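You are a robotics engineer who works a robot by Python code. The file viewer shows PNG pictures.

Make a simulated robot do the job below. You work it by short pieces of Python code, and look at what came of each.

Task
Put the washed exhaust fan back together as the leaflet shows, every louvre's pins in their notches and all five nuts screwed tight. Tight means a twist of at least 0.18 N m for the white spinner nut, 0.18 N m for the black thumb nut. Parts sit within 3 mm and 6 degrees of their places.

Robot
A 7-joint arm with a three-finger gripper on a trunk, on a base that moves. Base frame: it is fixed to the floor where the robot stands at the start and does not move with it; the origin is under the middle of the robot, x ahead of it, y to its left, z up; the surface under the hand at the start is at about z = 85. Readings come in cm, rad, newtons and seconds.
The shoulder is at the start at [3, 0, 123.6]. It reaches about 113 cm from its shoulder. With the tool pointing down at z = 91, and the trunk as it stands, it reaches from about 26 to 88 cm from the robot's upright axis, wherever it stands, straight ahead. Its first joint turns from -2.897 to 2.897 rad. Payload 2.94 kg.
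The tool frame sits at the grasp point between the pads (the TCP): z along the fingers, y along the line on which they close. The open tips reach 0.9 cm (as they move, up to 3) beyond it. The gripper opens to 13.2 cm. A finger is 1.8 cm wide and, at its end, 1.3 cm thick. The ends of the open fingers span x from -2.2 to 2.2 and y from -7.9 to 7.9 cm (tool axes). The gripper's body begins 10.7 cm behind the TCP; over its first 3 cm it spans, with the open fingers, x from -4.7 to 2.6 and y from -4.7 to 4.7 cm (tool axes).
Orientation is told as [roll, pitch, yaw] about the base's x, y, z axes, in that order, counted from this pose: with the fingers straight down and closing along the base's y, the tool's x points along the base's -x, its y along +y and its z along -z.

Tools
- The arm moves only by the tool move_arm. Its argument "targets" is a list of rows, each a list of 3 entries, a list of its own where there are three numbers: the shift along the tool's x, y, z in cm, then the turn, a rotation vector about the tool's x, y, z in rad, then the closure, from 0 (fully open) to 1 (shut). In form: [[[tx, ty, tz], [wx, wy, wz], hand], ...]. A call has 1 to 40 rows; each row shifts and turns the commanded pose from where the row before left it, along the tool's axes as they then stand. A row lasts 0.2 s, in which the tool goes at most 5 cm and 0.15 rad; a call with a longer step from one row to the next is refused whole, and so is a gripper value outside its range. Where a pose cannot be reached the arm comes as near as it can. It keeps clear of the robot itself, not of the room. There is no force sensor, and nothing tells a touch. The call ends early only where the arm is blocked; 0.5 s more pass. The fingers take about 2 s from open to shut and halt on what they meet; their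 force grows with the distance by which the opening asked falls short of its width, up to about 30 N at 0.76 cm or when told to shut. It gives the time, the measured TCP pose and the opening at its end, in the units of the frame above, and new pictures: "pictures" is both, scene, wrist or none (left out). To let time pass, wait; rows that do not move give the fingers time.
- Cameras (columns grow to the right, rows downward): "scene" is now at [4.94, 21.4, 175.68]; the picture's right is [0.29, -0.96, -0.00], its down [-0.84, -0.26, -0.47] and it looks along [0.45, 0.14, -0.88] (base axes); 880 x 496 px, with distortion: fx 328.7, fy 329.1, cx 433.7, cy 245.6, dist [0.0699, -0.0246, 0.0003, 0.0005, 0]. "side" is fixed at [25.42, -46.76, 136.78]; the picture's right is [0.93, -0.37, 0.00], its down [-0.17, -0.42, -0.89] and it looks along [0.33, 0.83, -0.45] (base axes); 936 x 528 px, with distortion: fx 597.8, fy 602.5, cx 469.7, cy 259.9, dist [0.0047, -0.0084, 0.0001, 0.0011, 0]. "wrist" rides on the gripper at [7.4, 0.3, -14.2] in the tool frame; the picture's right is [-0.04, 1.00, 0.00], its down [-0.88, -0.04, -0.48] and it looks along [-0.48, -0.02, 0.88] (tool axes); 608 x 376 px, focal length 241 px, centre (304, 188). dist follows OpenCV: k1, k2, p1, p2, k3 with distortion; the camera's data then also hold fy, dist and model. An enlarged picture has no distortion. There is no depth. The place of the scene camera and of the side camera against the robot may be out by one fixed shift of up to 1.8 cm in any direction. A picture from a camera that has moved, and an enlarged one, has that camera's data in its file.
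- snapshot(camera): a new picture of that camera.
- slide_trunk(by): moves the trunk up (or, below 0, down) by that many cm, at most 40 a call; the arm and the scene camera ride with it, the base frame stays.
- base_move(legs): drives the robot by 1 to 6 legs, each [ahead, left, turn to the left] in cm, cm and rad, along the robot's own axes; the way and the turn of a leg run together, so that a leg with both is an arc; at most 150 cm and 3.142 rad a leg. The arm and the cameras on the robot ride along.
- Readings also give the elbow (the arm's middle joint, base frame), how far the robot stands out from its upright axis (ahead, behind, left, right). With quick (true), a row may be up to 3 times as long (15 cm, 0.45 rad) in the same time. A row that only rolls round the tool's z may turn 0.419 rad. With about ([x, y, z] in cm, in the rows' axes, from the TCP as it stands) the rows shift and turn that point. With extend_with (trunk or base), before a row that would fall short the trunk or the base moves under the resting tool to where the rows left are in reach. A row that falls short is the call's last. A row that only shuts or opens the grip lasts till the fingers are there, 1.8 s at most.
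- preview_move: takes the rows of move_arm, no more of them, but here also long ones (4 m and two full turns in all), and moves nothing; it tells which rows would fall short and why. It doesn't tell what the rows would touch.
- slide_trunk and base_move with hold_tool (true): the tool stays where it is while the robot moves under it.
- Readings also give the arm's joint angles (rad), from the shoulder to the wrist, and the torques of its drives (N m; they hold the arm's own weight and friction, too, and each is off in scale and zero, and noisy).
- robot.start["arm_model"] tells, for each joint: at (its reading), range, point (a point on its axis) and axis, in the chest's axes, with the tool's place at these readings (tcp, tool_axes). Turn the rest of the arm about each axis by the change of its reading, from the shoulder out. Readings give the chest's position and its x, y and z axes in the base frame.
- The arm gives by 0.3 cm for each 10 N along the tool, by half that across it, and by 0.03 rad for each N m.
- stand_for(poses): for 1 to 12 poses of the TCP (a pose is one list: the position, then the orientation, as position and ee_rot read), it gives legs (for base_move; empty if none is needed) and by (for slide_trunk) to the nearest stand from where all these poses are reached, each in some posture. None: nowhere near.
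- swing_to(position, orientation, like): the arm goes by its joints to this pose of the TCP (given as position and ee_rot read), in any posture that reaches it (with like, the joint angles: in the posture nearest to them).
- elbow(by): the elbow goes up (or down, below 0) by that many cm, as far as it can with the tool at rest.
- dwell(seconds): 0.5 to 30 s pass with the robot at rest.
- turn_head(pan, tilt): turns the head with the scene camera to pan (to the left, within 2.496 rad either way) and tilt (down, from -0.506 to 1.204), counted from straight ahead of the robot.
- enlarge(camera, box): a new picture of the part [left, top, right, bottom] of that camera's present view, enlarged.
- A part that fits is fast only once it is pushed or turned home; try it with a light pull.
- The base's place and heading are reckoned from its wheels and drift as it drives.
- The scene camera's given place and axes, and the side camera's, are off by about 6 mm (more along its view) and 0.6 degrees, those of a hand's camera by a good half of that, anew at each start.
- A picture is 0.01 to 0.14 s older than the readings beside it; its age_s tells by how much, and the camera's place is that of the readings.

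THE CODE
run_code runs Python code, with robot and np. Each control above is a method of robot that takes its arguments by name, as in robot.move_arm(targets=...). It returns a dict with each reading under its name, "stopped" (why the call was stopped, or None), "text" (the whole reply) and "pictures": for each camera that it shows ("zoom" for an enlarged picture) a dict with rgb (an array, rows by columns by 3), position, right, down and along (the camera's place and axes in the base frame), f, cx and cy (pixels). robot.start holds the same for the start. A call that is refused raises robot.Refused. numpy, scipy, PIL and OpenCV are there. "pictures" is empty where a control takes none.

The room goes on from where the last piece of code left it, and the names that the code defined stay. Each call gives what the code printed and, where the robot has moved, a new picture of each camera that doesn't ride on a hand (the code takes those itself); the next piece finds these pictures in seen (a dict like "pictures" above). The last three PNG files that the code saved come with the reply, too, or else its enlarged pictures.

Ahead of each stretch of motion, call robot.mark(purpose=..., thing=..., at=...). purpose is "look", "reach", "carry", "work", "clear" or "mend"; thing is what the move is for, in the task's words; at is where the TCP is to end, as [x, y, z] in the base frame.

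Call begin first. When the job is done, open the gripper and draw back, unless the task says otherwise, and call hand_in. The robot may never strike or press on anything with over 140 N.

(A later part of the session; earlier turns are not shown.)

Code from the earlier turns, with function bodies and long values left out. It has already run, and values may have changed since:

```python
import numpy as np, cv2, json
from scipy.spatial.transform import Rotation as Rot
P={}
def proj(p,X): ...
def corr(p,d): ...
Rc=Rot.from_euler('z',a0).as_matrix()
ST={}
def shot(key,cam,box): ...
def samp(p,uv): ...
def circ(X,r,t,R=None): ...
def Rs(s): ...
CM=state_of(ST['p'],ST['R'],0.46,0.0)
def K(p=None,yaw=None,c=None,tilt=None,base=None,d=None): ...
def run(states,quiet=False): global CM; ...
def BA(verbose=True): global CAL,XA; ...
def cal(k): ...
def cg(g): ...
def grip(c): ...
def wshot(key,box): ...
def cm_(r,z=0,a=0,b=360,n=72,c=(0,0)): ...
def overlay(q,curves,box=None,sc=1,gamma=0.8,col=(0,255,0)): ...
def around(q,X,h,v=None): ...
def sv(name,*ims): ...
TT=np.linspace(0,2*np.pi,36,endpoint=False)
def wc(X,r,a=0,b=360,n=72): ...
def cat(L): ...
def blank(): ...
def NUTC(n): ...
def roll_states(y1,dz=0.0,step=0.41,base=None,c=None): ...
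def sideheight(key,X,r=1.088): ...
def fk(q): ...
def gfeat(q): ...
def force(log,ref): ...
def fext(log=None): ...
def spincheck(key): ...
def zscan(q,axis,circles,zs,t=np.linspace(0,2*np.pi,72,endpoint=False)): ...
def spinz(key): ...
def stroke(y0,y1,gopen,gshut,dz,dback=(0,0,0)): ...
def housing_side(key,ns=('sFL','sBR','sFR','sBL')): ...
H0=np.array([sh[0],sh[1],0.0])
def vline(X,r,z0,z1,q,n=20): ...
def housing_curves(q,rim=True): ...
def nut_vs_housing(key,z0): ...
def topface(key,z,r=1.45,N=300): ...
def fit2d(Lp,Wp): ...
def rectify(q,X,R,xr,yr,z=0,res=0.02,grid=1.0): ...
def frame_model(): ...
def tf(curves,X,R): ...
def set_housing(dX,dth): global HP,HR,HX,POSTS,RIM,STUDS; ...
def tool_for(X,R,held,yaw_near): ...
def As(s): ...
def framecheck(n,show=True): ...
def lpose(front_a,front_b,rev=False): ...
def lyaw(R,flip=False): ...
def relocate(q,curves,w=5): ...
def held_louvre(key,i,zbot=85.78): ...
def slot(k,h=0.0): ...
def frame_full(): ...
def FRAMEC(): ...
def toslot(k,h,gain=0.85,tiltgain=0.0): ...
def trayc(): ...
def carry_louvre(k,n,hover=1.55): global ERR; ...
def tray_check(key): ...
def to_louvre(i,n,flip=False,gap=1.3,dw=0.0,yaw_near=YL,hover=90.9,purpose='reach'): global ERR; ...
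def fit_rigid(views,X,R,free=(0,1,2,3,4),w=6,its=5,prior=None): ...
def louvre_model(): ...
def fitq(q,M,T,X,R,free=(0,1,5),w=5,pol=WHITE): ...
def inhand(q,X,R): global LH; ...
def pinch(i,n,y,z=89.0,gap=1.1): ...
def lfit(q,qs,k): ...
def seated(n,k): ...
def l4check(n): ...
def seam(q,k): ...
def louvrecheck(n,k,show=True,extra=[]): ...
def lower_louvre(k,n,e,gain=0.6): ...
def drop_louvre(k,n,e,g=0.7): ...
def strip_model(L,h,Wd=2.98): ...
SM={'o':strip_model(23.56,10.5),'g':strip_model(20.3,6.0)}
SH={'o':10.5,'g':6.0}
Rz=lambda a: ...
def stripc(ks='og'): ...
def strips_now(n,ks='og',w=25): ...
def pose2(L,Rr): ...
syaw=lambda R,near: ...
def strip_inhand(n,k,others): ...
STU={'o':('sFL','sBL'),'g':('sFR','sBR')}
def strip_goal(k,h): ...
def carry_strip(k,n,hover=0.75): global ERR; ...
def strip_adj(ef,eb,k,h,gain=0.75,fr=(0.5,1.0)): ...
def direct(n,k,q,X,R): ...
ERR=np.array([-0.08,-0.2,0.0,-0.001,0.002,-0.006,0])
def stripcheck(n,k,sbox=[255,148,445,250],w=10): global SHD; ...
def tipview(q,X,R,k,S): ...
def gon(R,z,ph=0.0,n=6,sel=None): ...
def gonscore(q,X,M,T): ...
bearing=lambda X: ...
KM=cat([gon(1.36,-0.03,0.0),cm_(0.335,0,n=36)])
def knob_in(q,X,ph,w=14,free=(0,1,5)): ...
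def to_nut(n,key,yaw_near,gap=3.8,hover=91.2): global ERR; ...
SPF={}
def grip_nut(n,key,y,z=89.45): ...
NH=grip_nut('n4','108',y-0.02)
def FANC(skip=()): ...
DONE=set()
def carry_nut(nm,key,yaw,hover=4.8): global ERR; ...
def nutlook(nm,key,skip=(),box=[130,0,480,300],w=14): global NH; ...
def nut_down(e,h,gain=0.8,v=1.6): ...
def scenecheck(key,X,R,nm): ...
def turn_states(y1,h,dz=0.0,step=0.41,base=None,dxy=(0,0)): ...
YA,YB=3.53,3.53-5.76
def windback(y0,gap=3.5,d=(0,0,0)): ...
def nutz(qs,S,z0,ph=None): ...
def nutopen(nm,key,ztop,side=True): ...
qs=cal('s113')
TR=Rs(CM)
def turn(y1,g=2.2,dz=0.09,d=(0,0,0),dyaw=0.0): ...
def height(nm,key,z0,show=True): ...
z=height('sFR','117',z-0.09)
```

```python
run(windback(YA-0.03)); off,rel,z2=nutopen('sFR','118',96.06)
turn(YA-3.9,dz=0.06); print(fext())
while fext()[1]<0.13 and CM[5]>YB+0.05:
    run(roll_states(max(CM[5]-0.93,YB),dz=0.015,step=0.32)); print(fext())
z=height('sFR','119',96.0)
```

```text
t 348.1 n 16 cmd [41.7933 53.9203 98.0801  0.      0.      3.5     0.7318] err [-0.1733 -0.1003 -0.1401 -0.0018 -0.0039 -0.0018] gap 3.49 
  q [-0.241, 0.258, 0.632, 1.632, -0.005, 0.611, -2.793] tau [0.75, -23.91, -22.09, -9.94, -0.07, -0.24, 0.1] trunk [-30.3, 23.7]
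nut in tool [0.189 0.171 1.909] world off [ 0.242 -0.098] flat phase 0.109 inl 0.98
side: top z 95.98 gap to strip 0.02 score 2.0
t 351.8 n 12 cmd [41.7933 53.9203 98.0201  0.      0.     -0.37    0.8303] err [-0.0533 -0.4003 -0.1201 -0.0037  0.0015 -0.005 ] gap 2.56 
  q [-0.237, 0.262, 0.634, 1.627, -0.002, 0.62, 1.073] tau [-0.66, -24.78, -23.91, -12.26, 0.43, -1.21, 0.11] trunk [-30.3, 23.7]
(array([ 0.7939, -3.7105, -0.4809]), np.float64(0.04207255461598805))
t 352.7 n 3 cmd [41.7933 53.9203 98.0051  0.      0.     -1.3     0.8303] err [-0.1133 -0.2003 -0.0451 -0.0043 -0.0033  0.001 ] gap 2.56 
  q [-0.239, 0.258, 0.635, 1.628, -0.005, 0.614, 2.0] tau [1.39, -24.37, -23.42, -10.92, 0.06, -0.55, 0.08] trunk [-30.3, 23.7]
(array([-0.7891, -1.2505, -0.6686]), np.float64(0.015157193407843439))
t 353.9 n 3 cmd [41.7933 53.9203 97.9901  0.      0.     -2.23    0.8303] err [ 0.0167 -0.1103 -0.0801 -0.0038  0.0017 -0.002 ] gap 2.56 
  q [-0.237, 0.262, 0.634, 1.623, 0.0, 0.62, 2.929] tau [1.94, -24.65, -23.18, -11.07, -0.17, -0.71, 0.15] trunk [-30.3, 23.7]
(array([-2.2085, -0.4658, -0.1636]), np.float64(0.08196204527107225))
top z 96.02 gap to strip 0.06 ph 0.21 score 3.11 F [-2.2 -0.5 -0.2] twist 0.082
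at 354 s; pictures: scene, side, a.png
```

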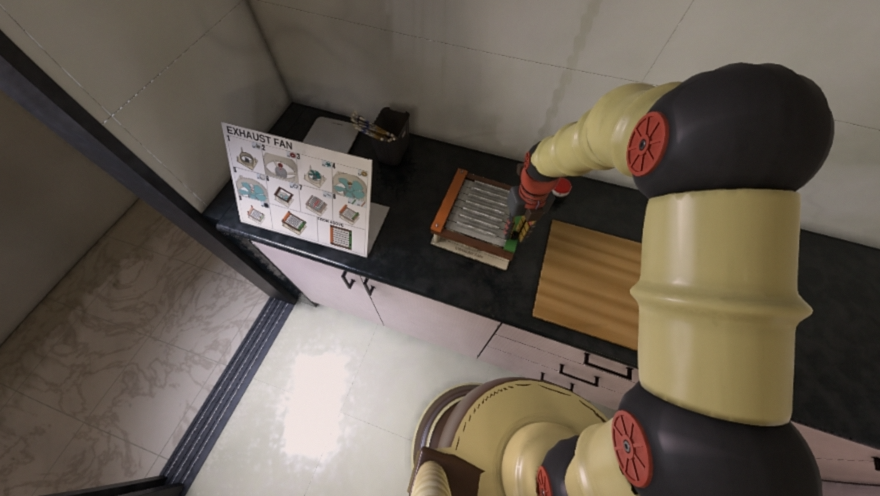

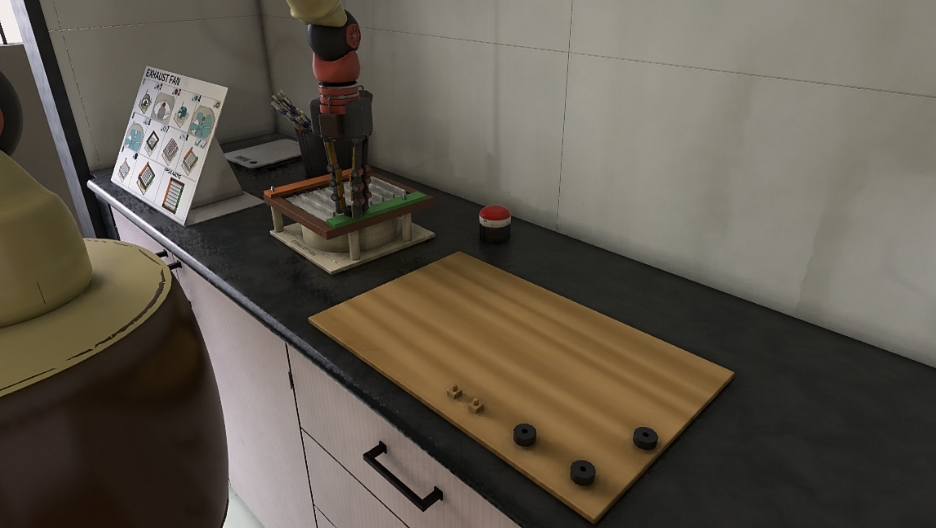

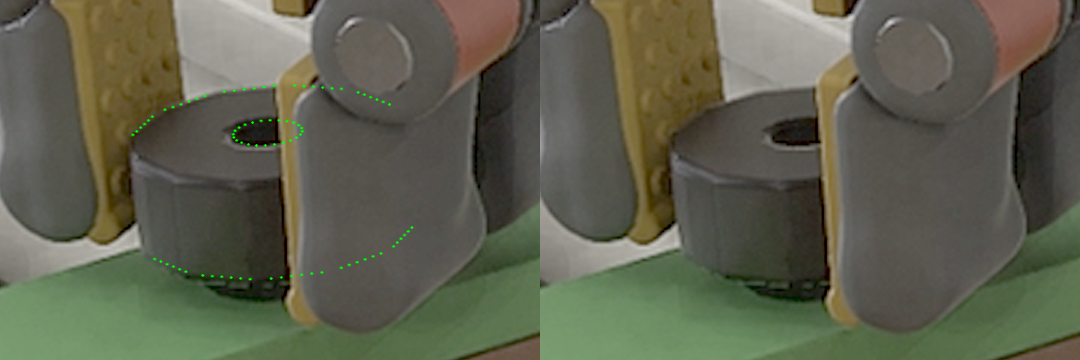

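```python
run(windback(YB+8*np.pi/6)); off,rel,z2=nutopen('sFR','120',96.01)
def fan_shift(key,ks='og',upd=False):
    shot(key,'side',[255,148,445,250]); qs=cal(key)
    X,R,st,_=fit_rigid([(qs,*rel_(housing_curves(qs,False)),1,0)],HX,HR,free=(0,1,5),w=5); out=[(X-H0)[:2].round(3),round(Rot.from_matrix(R).as_rotvec()[2],4),st]
    for k in ks:
        X2,R2,st,_=fit_rigid([(qs,*cat(SM[k][:4]),1,0)],*SPF[k],free=(0,1,5),w=5); out+=[k,(X2-SPF[k][0])[:2].round(3),round(Rot.from_matrix(R2@SPF[k][1].T).as_rotvec()[2],4),st]
        if upd: SPF[k]=(X2,R2)
    print(*out); return X,R
rel_=lambda cs:(cat(cs)[0]-H0,cat(cs)[1])
qs=cal('s107'); Xb,Rb,st,_=fit_rigid([(qs,*rel_(housing_curves(qs,False)),1,0)],HX,HR,free=(0,1,5),w=5); print('baseline',(Xb-H0)[:2].round(3),Rot.from_matrix(Rb).as_rotvec()[2],st)
fan_shift('s120h')
```

```text
t 357.3 n 13 cmd [41.7933 53.9203 97.9901  0.      0.      1.9588  0.7318] err [-0.0833 -0.3003 -0.0301  0.0039 -0.0016  0.0012] gap 3.56 
  q [-0.236, 0.258, 0.637, 1.627, 0.003, 0.611, -1.269] tau [0.52, -23.4, -22.99, -10.54, -0.2, -0.03, 0.09] trunk [-30.3, 23.7]
nut in tool [0.026 0.084 1.955] world off [-0.065 -0.05 ] flat phase 0.033 inl 1.0
side: top z 96.02 gap to strip 0.06 score 3.99
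baseline [ 0.063 -0.046] -0.012570379948341311 [(166, 0.31)]
[ 0.037 -0.049] -0.0145 [(157, 0.27)] o [0.059 0.026] -0.0011 [(113, 0.09)] g [0.008 0.004] -0.0024 [(119, 0.09)]
at 357 s; pictures: scene, side, a.png
```

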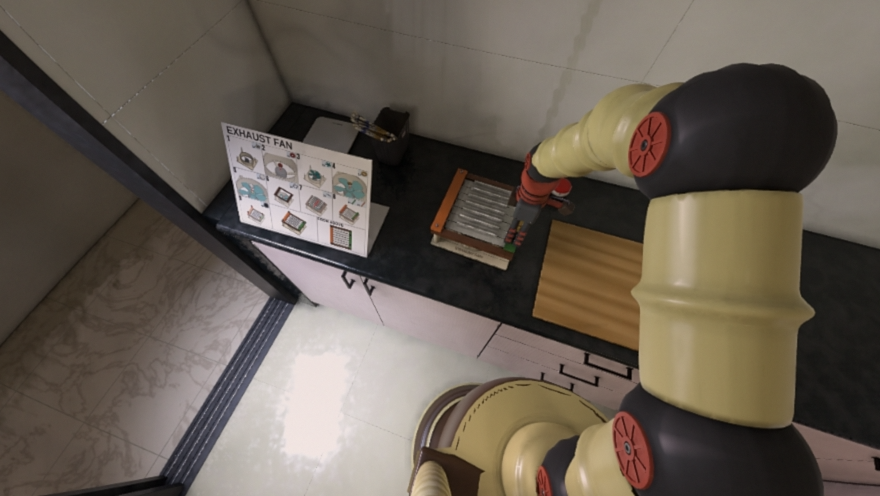

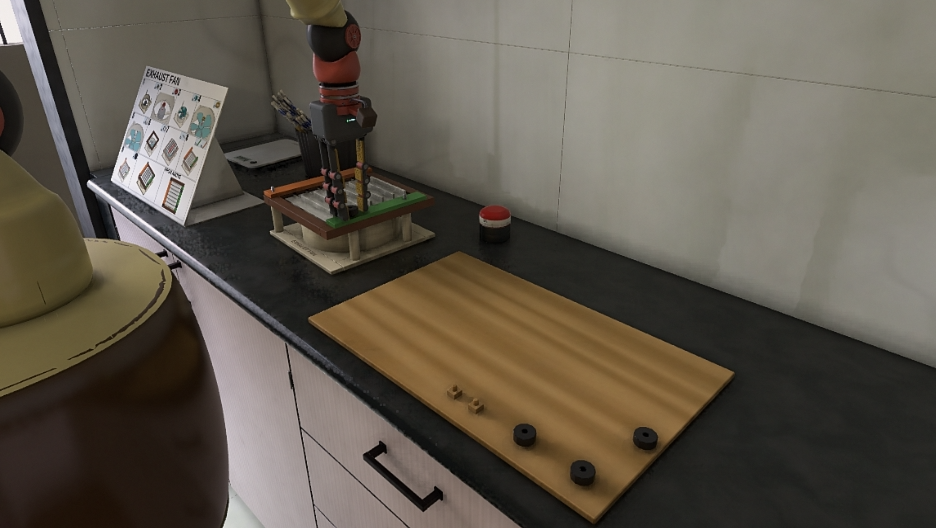

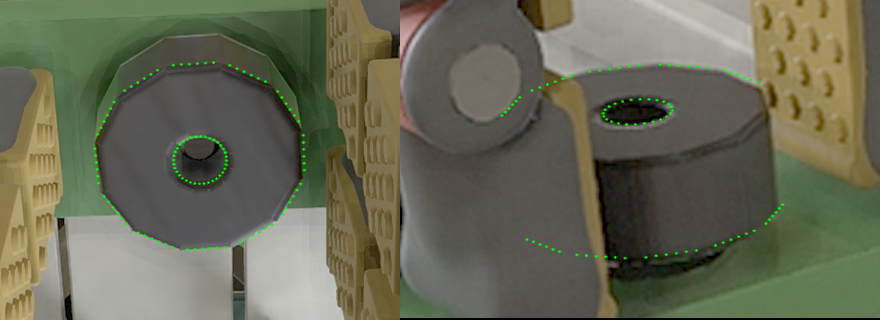

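```python
def phase(key,ztop):
    wshot('w'+key,[260,130,350,215]); q=cal('w'+key); Tp,TR=q['T']; best=None
    for ph in np.arange(0,np.pi/6,np.pi/18):
        r=knob_in(q,np.r_[Tp[:2],ztop],ph,w=14)
        if best is None or r[2]>best[2]: best=r
    X,R,inl=best; return round(np.arctan2(R[1,0],R[0,0])%(np.pi/6),3),(TR.T@(X-Tp)).round(2),round(inl,2)
def twists(n=5):
    out=[]
    for i in range(n):
        r=robot.snapshot(camera='wrist'); 
        out.append(fext((CM,None,r['joint angles'],r['joint torques']))[1])
    return np.mean(out),np.std(out)
print(phase('121',96.01))
try: print(twists())
except Exception as ex: print('no readings in snapshot',ex)
run([K(c=1.0),K(c=1.0,d=[-0.03,-0.03,-0.25])]); print(fext(),phase('121',96.01))
for i in range(4):
    run([K(yaw=CM[5]-0.12)]); tw=fext(); print(tw,phase('121',96.01))
    if tw[1]>0.3: break
blank()
```

```text
(np.float64(0.163), array([0.02, 0.08, 1.95]), np.float64(1.0))
no readings in snapshot 'joint angles'
t 358.7 n 2 cmd [41.7633 53.8903 97.7401  0.      0.      1.9588  1.    ] err [ 0.0667 -0.1403  0.0499 -0.0005 -0.0013  0.0022] gap 2.51 
  q [-0.234, 0.262, 0.637, 1.625, 0.002, 0.613, -1.267] tau [1.87, -21.71, -21.7, -10.37, -0.23, -0.63, 0.01] trunk [-30.3, 23.7]
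(array([-2.006 ,  0.9489,  3.532 ]), np.float64(-0.06106201682809003)) (np.float64(0.17), array([0.07, 0.09, 1.85]), np.float64(1.0))
t 359.3 n 1 cmd [41.7633 53.8903 97.7401  0.      0.      1.8388  1.    ] err [ 0.0067 -0.4103  0.0599 -0.0012  0.0007  0.0052] gap 2.51 
  q [-0.234, 0.262, 0.637, 1.623, 0.0, 0.614, -1.152] tau [1.32, -21.75, -21.49, -10.25, 0.01, -0.37, 0.32] trunk [-30.3, 23.7]
(array([-0.619 ,  0.5325,  2.9642]), np.float64(0.2486267414468361)) (np.float64(0.14), array([-0.  ,  0.09,  1.87]), np.float64(0.97))
t 359.8 n 1 cmd [41.7633 53.8903 97.7401  0.      0.      1.7188  1.    ] err [-0.0133 -0.4603  0.0399 -0.0031  0.0005  0.0042] gap 2.51 
  q [-0.236, 0.262, 0.637, 1.625, -0.003, 0.614, -1.025] tau [-0.39, -21.72, -21.7, -10.23, 0.41, -0.37, 0.24] trunk [-30.3, 23.7]
(array([ 1.3092, -1.1976,  2.6762]), np.float64(0.16909191436183135)) (np.float64(0.106), array([-0.03,  0.06,  1.82]), np.float64(0.92))
t 360.4 n 1 cmd [41.7633 53.8903 97.7401  0.      0.      1.5988  1.    ] err [ 0.0167 -0.3703  0.0999 -0.006  -0.0002  0.0062] gap 2.48 
  q [-0.237, 0.264, 0.637, 1.623, -0.01, 0.62, -0.901] tau [-0.29, -22.26, -21.88, -11.12, 0.58, -1.04, 0.4] trunk [-30.3, 23.7]
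(array([ 0.4832, -2.2052,  3.467 ]), np.float64(0.3299579605530607)) (np.float64(0.114), array([-0.09,  0.01,  1.83]), np.float64(0.92))
at 360 s; pictures: scene, side, a.png
```

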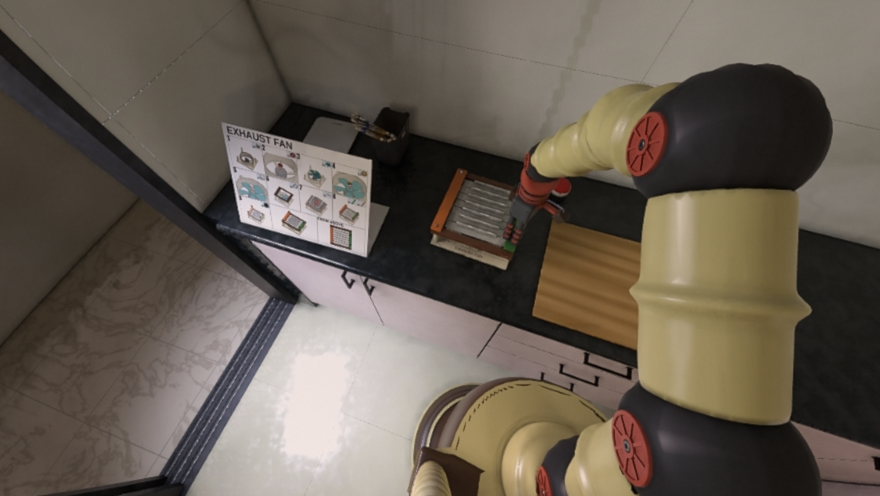

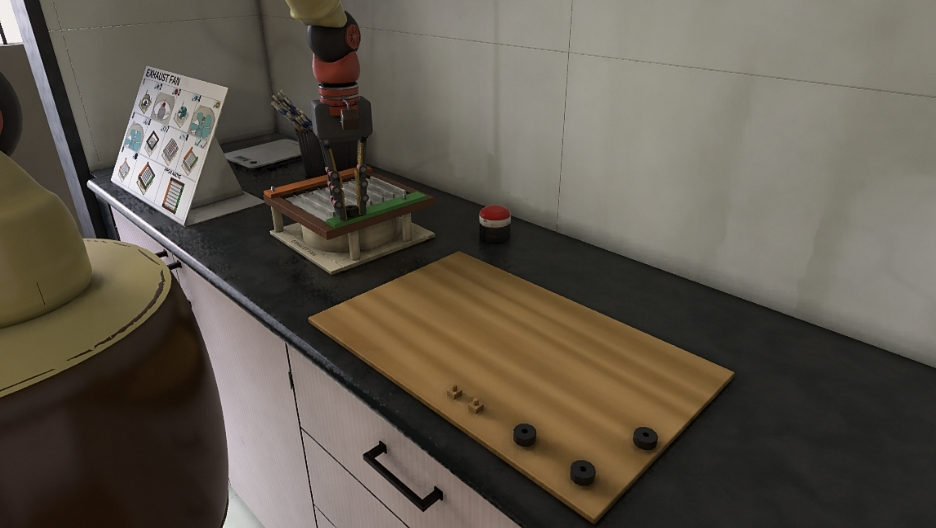

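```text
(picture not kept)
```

```python
run([K(yaw=CM[5]-0.1)]); print(fext(),phase('121',96.01)); fan_shift('s121h'); blank()
```

```text
t 361.0 n 1 cmd [41.7633 53.8903 97.7401  0.      0.      1.4988  1.    ] err [-0.0133 -0.3703  0.0999 -0.0042 -0.0037  0.0102] gap 2.48 
  q [-0.237, 0.262, 0.637, 1.625, -0.009, 0.614, -0.805] tau [-1.43, -22.28, -21.79, -10.61, 0.99, -0.92, 0.41] trunk [-30.3, 23.7]
(array([ 1.9251, -4.1814,  3.4826]), np.float64(0.33850712016487794)) (np.float64(0.061), array([-0.07, -0.  ,  1.81]), np.float64(0.94))
[0.049 0.092] -0.0134 [(154, 0.3)] o [0.053 0.025] -0.0014 [(123, 0.11)] g [0.01 0.  ] -0.002 [(118, 0.08)]
at 361 s; pictures: scene, side, a.png
```

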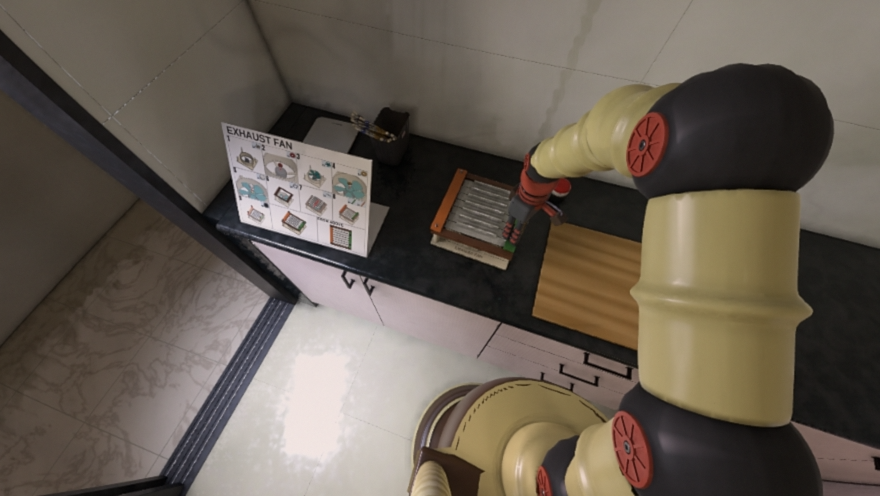

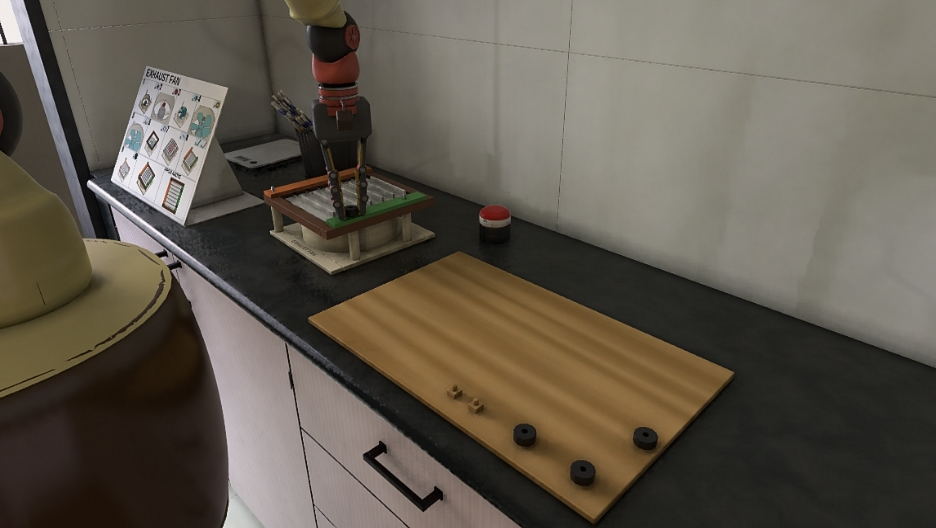

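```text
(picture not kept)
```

```python
DONE.add('sFR'); TW={'sFR':0.34}
robot.mark(purpose='clear',thing='black thumb nut',at=[CM[0],CM[1],101.8])
grip(cg(3.8))
y,inl=to_nut('n1','122',1.6,gap=4.0,hover=90.3)
fan_shift('s122h')
```

```text
t 361.9 n 1 cmd [41.7633 53.8903 97.7401  0.      0.      1.4988  0.7091] err [-0.1633 -0.3703 -0.2601 -0.0063 -0.0035 -0.0068] gap 3.78 
  q [-0.239, 0.262, 0.641, 1.627, -0.009, 0.611, -0.785] tau [1.04, -23.57, -22.35, -10.08, -0.03, -0.17, 0.1] trunk [-30.3, 23.7]
t 366.2 n 16 cmd [50.6149  0.6883 90.3     0.001  -0.002   1.725   0.6939] err [ 0.0451 -0.3983 -0.25    0.0007 -0.0028 -0.003 ] gap 4.02 
  q [0.822, 0.374, 0.702, 1.576, 0.007, 0.48, -2.089] tau [0.77, -25.39, -21.78, -8.73, -0.2, -0.2, 0.09] trunk [-30.3, 23.7]
nut seen off by [ 0.032 -0.046  0.   ] phase 0.018866476406517507 inl 0.98 ERR [ 0.0484 -0.2779 -0.2688 -0.0002 -0.0033 -0.0041]
[0.048 0.06 ] -0.0139 [(162, 0.32)] o [0.053 0.02 ] -0.0021 [(128, 0.09)] g [-0.067 -0.031] -0.0018 [(124, 0.09)]
at 366 s; pictures: scene, side, a.png
```

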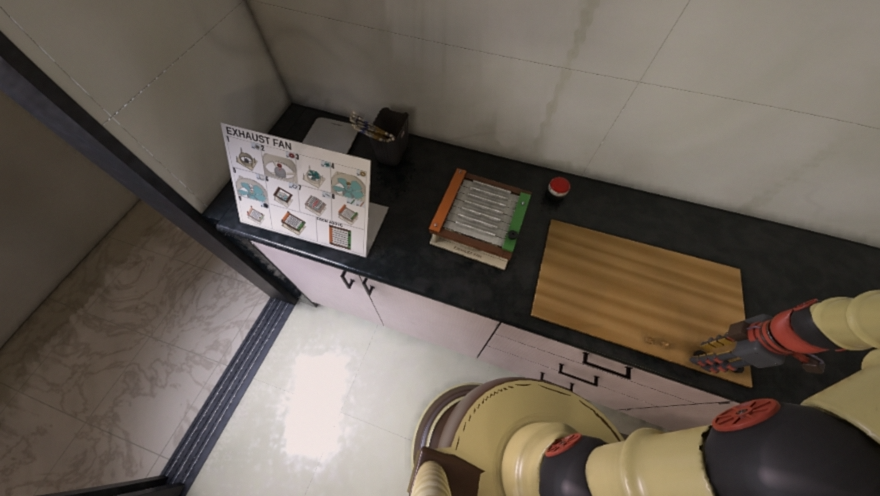

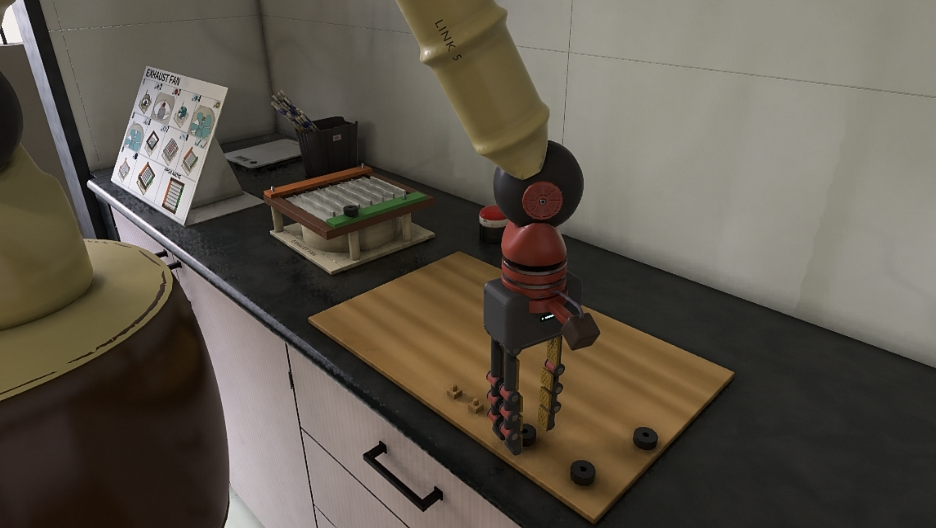

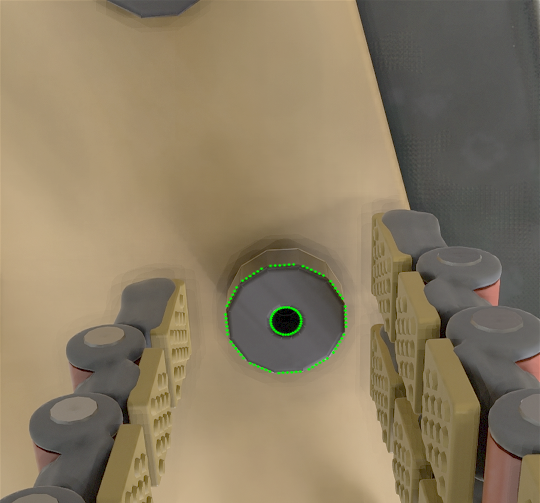

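```python
def fanmeasure(n,upd=True):
    shot('s'+n,'side',[255,148,445,250]); shot('c'+n,'scene',[420,162,545,262]); qs=cal('s'+n); qc=cal('c'+n)
    for k in 'og':
        MM=cat(SM[k][:4]); out=[]
        for views in ([qs,qc],[qs],[qc]):
            X,R,st,dat=fit_rigid([(v,*MM,1,0) for v in views],*SPF[k],free=(0,1,2,5) if len(views)>1 else (0,1,5),w=4); out.append((X,R))
            print(k,len(views),st,round(X[2],3),[((X+R@[s*SH[k],0,0]-STUDS[nm])@Rc)[:2].round(3) for s,nm in zip((1,-1),STU[k])])
    sv('a.png',*[overlay(qs,[circ(STUDS[nm],0.2,TT)],around(qs,STUDS[nm]-[0,0,0.4],55,45),2.5,gamma=0.6) for nm in STUDS])
    sv('b.png',*[overlay(qc,[circ(STUDS[nm],0.2,TT)],around(qc,STUDS[nm]-[0,0,0.4],40,40),3.5,gamma=0.6) for nm in STUDS]); return qs,qc
qs,qc=fanmeasure('123')
q0=cal('s107'); q1=cal('s121h'); Xg,Rg=SPF['g']
sv('c.png',*[overlay(qq,[c[0] for c in tf(SM['g'][:4],*SPF['g'])],around(qq,Xg+Rg@[s*9.5,0,0],60,40),3) for s in (1,) for qq in (q0,q1,qs)])
```

```text
o 2 [(128, 0.08), (128, 0.12)] 94.499 [array([0.046, 0.021]), array([ 0.042, -0.053])]
o 1 [(128, 0.08)] 94.503 [array([0.05 , 0.016]), array([ 0.046, -0.064])]
o 1 [(128, 0.12)] 94.503 [array([-0.046,  0.02 ]), array([-0.05 , -0.047])]
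g 2 [(123, 0.1), (128, 0.35)] 94.499 [array([-0.167,  0.129]), array([-0.199,  0.098])]
g 1 [(124, 0.09)] 94.506 [array([-0.19 ,  0.118]), array([-0.222,  0.08 ])]
g 1 [(128, 0.39)] 94.506 [array([-0.16 ,  0.128]), array([-0.192,  0.104])]
at 366 s; pictures: a.png, b.png, c.png
```

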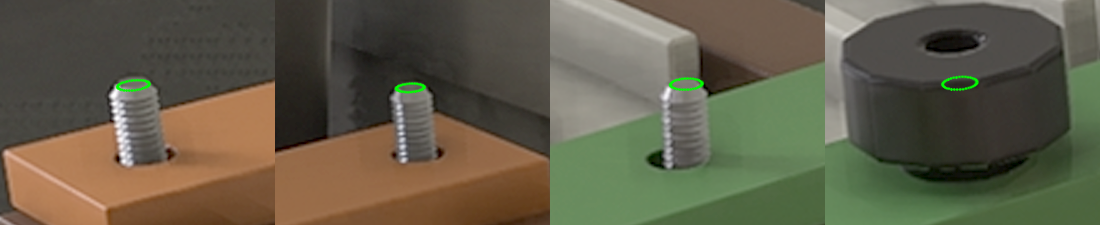

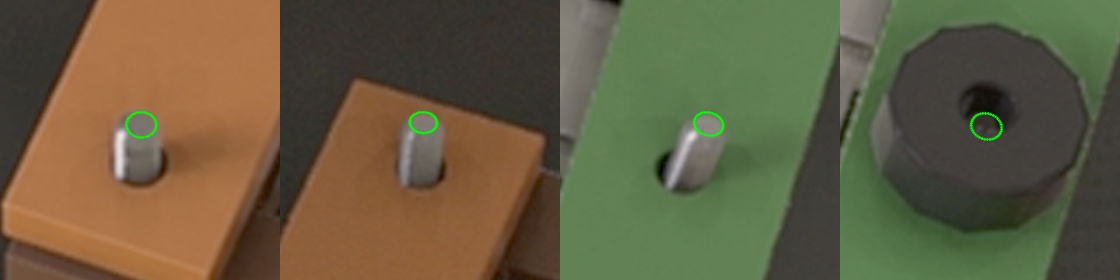

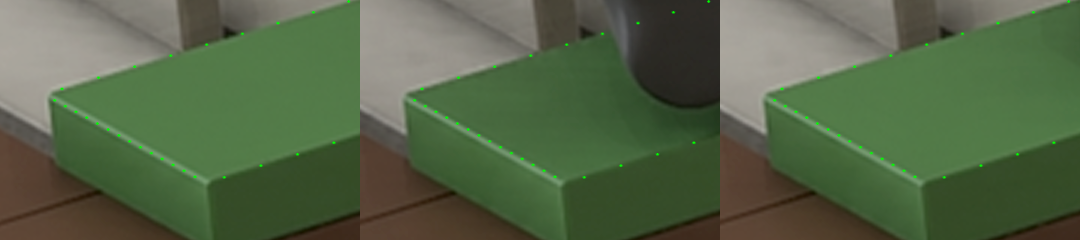

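```python
for nm,d in (('sFL',[-0.01,0,0]),('sBL',[0.0,0,0]),('sBR',[-0.035,0,0]),('sFR',[-0.03,0,0])): STUDS[nm]=STUDS[nm]+d
for k in 'og':
    MM=cat(SM[k][:4]); X,R,st,dat=fit_rigid([(v,*MM,1,0) for v in (qs,qc)],*SPF[k],free=(0,1,2,5),w=4); SPF[k]=(X,R)
NH=grip_nut('n1','124',y+0.01,z=89.35)
assert 2.4<ST['gap']<2.8
def FANC(skip=()):
    c=[cc for k in 'og' for cc in tf(SM[k][:4],*SPF[k])]
    return c+[wc(STUDS[n],0.2,n=16) for n in STUDS if n not in DONE and n not in skip]+[wc(np.r_[STUDS[n][:2],96.01],0.335,n=20) for n in DONE if n not in skip]
YA=bearing(STUDS['sBL'])+2.85; YB=YA-5.76
carry_nut('sBL','125',YA,hover=3.9)
q,X,R,e=nutlook('sBL','125')
```

```text
t 367.0 n 1 cmd [50.4864  0.7662 89.6188  0.0002  0.0033  1.7431  0.6939] err [-0.0364 -0.1962 -0.0988  0.002   0.0012 -0.0011] gap 4.02 
  q [0.82, 0.387, 0.703, 1.569, 0.002, 0.482, -2.105] tau [0.69, -25.37, -21.68, -8.6, -0.08, -0.18, 0.09] trunk [-30.3, 23.7]
dF [ 0.9017 -0.7509 -0.2928]
t 368.3 n 1 cmd [50.4864  0.7662 89.6188  0.0002  0.0033  1.7431  0.8379] err [-0.0064 -0.1962 -0.0788  0.0017  0.0031 -0.0001] gap 2.55 
  q [0.819, 0.389, 0.703, 1.567, 0.002, 0.485, -2.103] tau [1.09, -25.39, -21.87, -8.56, -0.06, -0.15, -0.01] trunk [-30.3, 23.7]
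gap 2.55 nut top in tool [0.022 0.013 2.277] inl 1.0
t 373.6 n 21 cmd [ 49.3344  79.6189 102.6216   0.       0.       3.7192   0.8379] err [ 0.0456 -0.2589  0.1884  0.0025 -0.002  -0.005 ] gap 2.55 
  q [-0.429, 0.803, 0.311, 0.937, 0.0, 1.084, -2.822] tau [0.66, -35.55, -27.21, -14.03, -0.24, -0.08, 0.11] trunk [-30.3, 23.7]
locate w125 shift [-0.0179  0.066   0.0882 -0.0005 -0.0002 -0.0007] n 189 inl 0.67
ERR [ 0.0356 -0.2054  0.2134  0.0004 -0.0017 -0.0071] F [-0.9  0.   1.8] 0.041
[(108, 0.41)] in tool [0.018 0.014 2.277] knob bottom - tip (x,y,z) [ 0.036 -0.007  4.063]
at 374 s; pictures: scene, side, a.png, b.png
```

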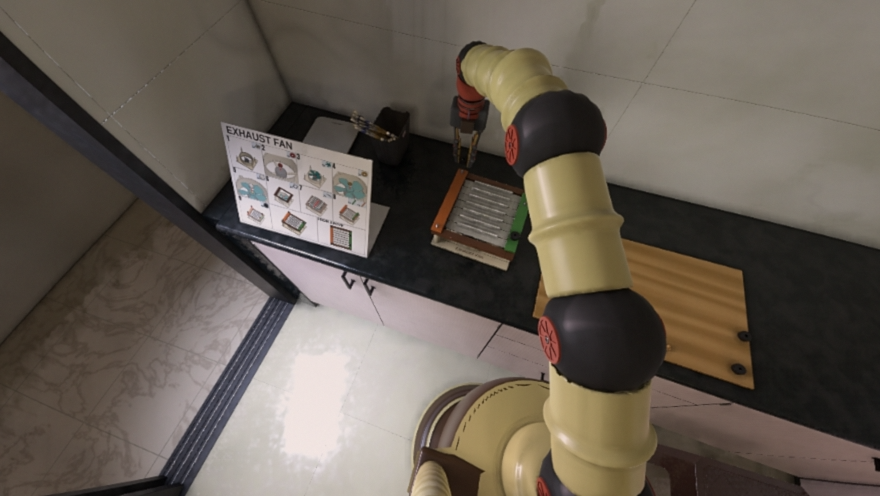

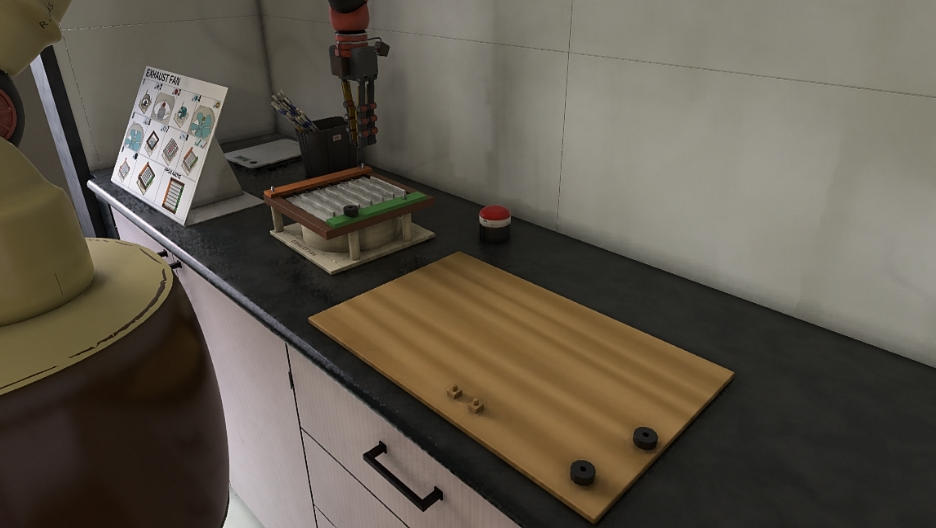

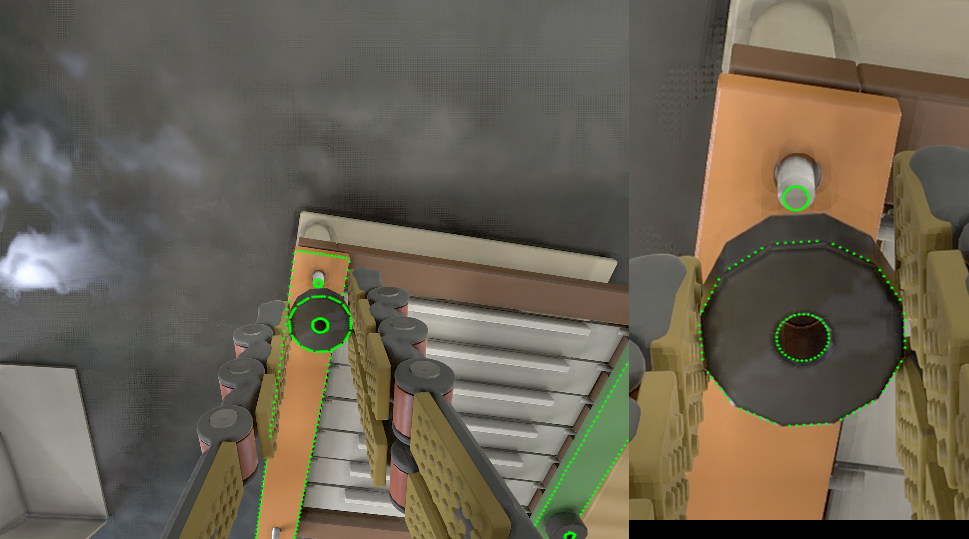

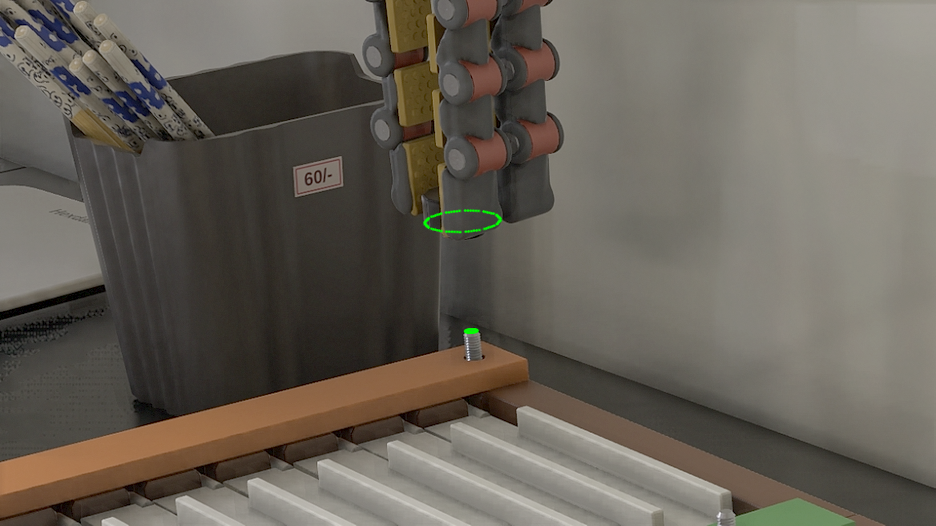

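```python
nut_down(e,0.42)
q,X,R,e=nutlook('sBL','126',skip=('sBL',)); scenecheck('126',X,R,'sBL')
```

```text
t 374.9 n 4 cmd [49.3056 79.6248 99.4381  0.      0.      3.7192  0.8379] err [ 0.0344 -0.2448 -0.1381  0.0008 -0.0031 -0.007 ] gap 2.55 
  q [-0.431, 0.834, 0.328, 0.934, -0.002, 1.038, -2.82] tau [0.76, -36.33, -27.24, -13.58, -0.19, -0.05, 0.08] trunk [-30.3, 23.7]
locate w126 shift [-0.124   0.0277  0.0645 -0.0004  0.0001 -0.    ] n 107 inl 0.78
ERR [-0.0613 -0.2265 -0.0079 -0.0003 -0.0021 -0.0079] F [-0.9  0.1  1.3] 0.011
[(108, 0.43)] in tool [0.023 0.017 2.277] knob bottom - tip (x,y,z) [-0.083 -0.024  0.659]
scene: hole - wrist estimate [0.121 0.022 0.   ] [(36, 0.61)]
at 375 s; pictures: scene, side, a.png, b.png, c.png
```

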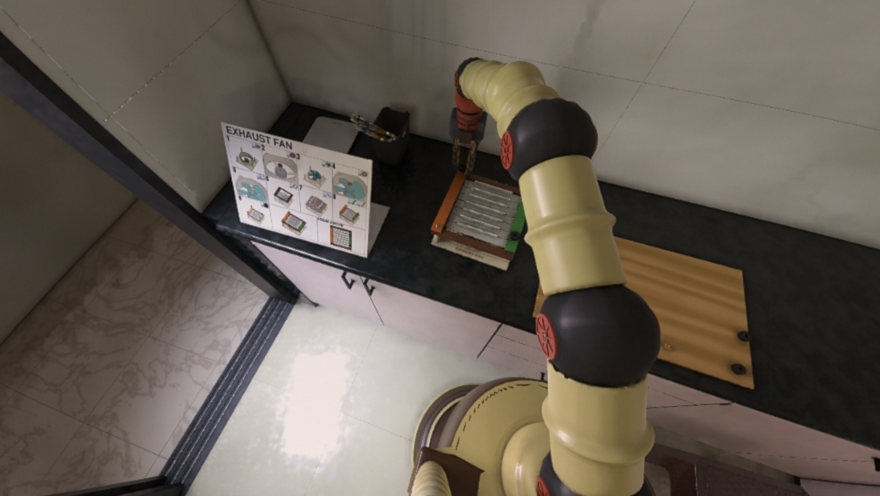

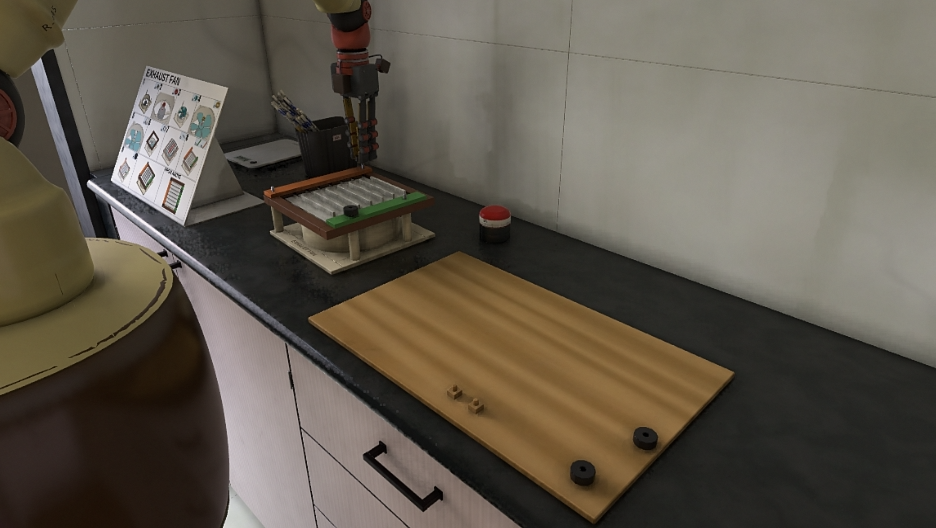

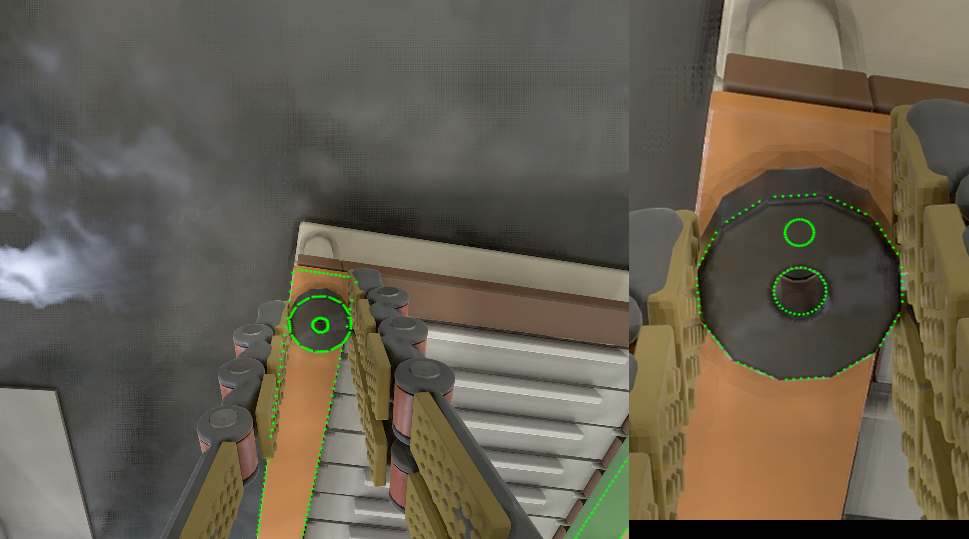

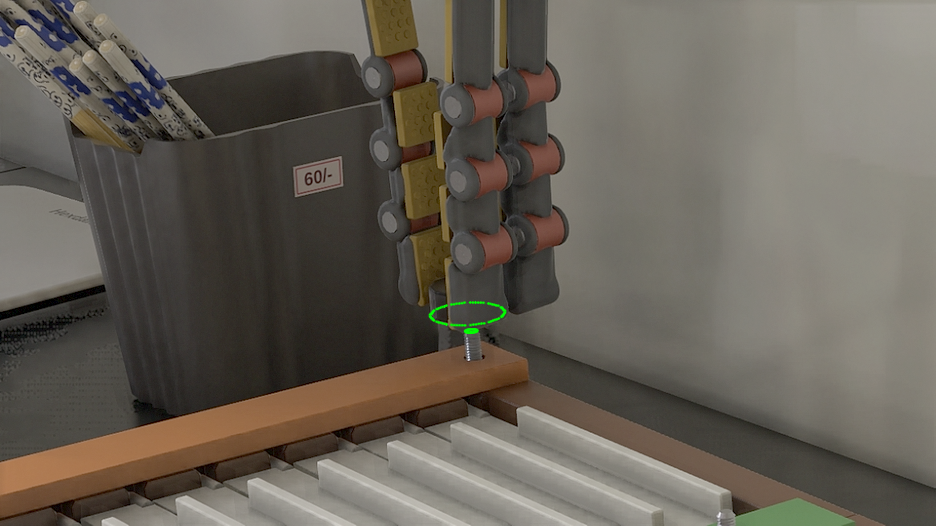

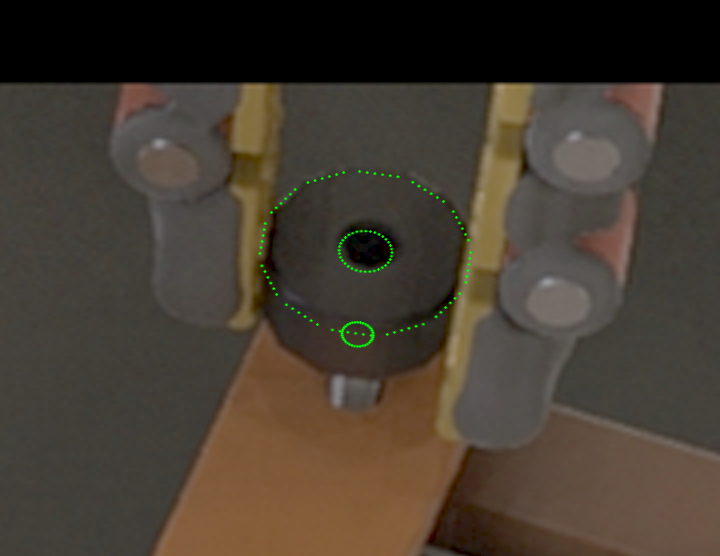

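```python
def nut_on(e,dxy,pre=0.13):
    F0=fext()[0]; d=np.r_[dxy,0]; h=e[2]-0.22
    run([K(d=d+[0,0,-h*f]) for f in (0.2,0.6,1.0)]); dF=fext()[0]-F0; print('dF',dF)
    if dF[2]>3: print('BLOCKED'); return False
    run([K(d=[0,0,-z]) for z in (0.18,0.29+pre)]); print('dF',fext()[0]-F0,ST['p']); return True
ok=nut_on(e,(0.03,0.01))
q,X,R,e=nutlook('sBL','127',skip=('sBL',))
```

```text
t 376.5 n 3 cmd [49.3356 79.6348 98.9994  0.      0.      3.7192  0.8379] err [-0.0056 -0.2548  0.0506 -0.0003 -0.0014 -0.001 ] gap 2.55 
  q [-0.431, 0.838, 0.332, 0.934, -0.002, 1.03, -2.827] tau [0.81, -35.96, -26.86, -13.1, -0.16, 0.34, 0.09] trunk [-30.3, 23.7]
dF [ 0.8526  0.9549 -0.1572]
t 377.3 n 2 cmd [49.3356 79.6348 98.5794  0.      0.      3.7192  0.8379] err [-0.0356 -0.2248 -0.0094 -0.0008 -0.0005 -0.001 ] gap 2.55 
  q [-0.429, 0.845, 0.332, 0.93, 0.0, 1.028, -2.831] tau [1.34, -35.92, -25.82, -12.39, -0.43, 0.37, 0.09] trunk [-30.3, 23.7]
dF [0.4897 1.7469 0.613 ] [49.3  79.41 98.57]
locate w127 shift [-0.0027 -0.006   0.0555 -0.0005  0.      0.0003] n 97 inl 0.72
ERR [ 0.0361 -0.2164  0.0007 -0.0014 -0.0013  0.    ] F [-0.4  1.9  1.9] 0.021
[(108, 0.45)] in tool [0.008 0.023 2.277] knob bottom - tip (x,y,z) [ 0.034 -0.02  -0.191]
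at 377 s; pictures: scene, side, a.png, b.png
```

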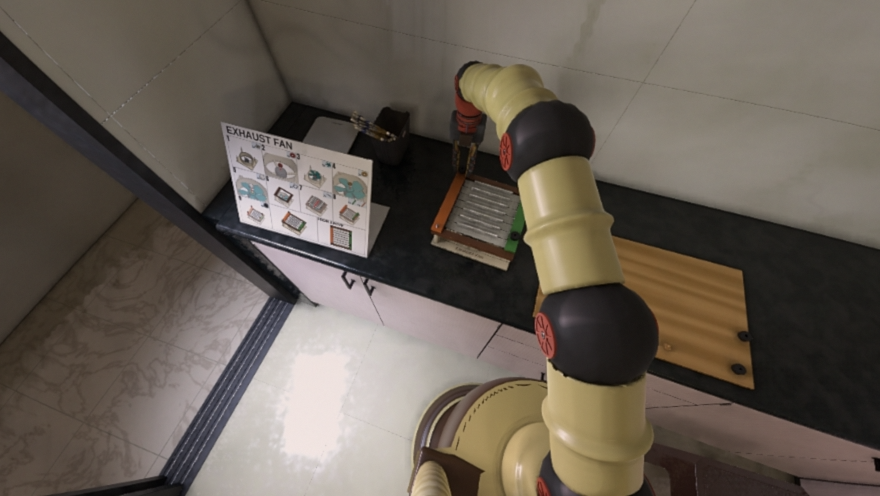

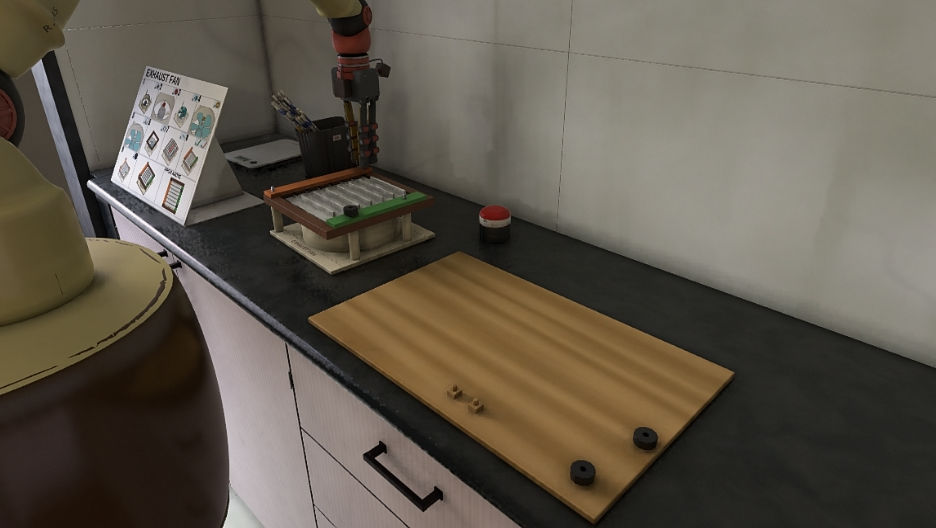

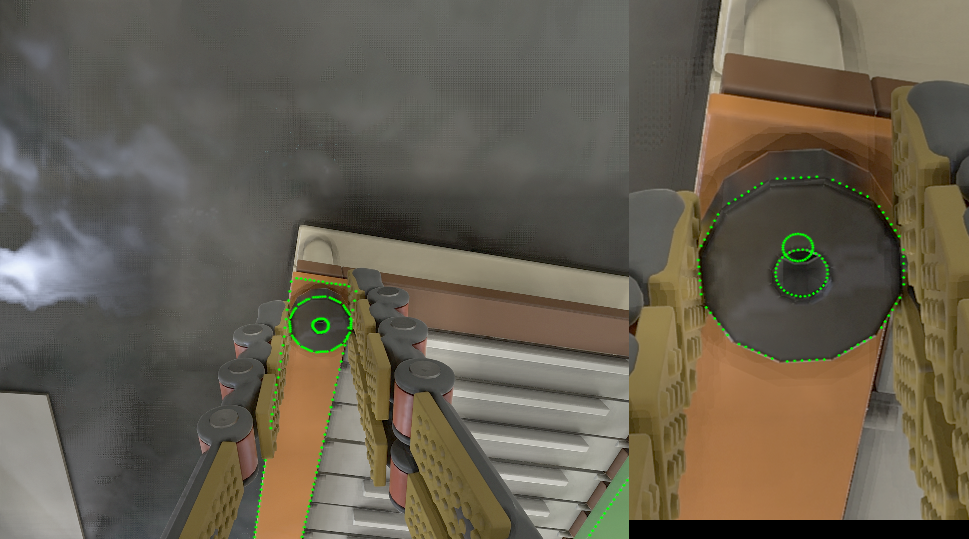

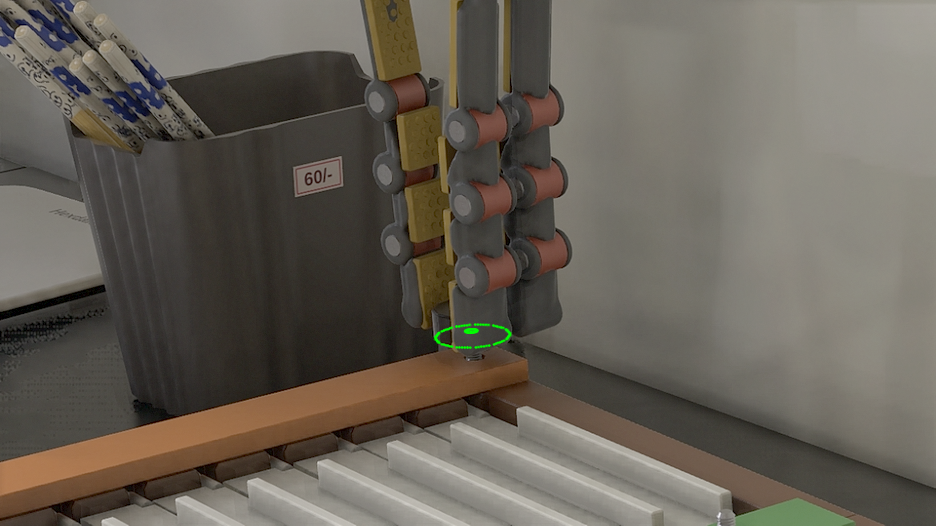

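```python
z=height('sBL','127b',96.35)
robot.mark(purpose='work',thing='black thumb nut',at=list(ST['p']))
b=K(d=[0,0.03,-0.1]); run([b]+turn_states(YB,NH[0],dz=0.08,base=b)); z=height('sBL','128',96.28)
```

```text
top z 96.36 gap to strip 0.4 ph 0.28 score 1.73 F [-0.4  1.9  1.9] twist 0.021
t 381.1 n 16 cmd [49.3308 79.6528 98.3994  0.      0.     -2.0368  0.8379] err [ 0.0892 -0.2828 -0.0394 -0.0005 -0.0031 -0.0082] gap 2.53 
  q [-0.429, 0.841, 0.333, 0.937, -0.002, 1.018, 2.936] tau [0.94, -33.37, -23.26, -10.0, -0.05, 1.69, 0.12] trunk [-30.3, 23.7]
top z 96.33 gap to strip 0.37 ph 0.42 score 2.91 F [2.9 3.8 3.4] twist 0.053
at 381 s; pictures: scene, side, a.png
```

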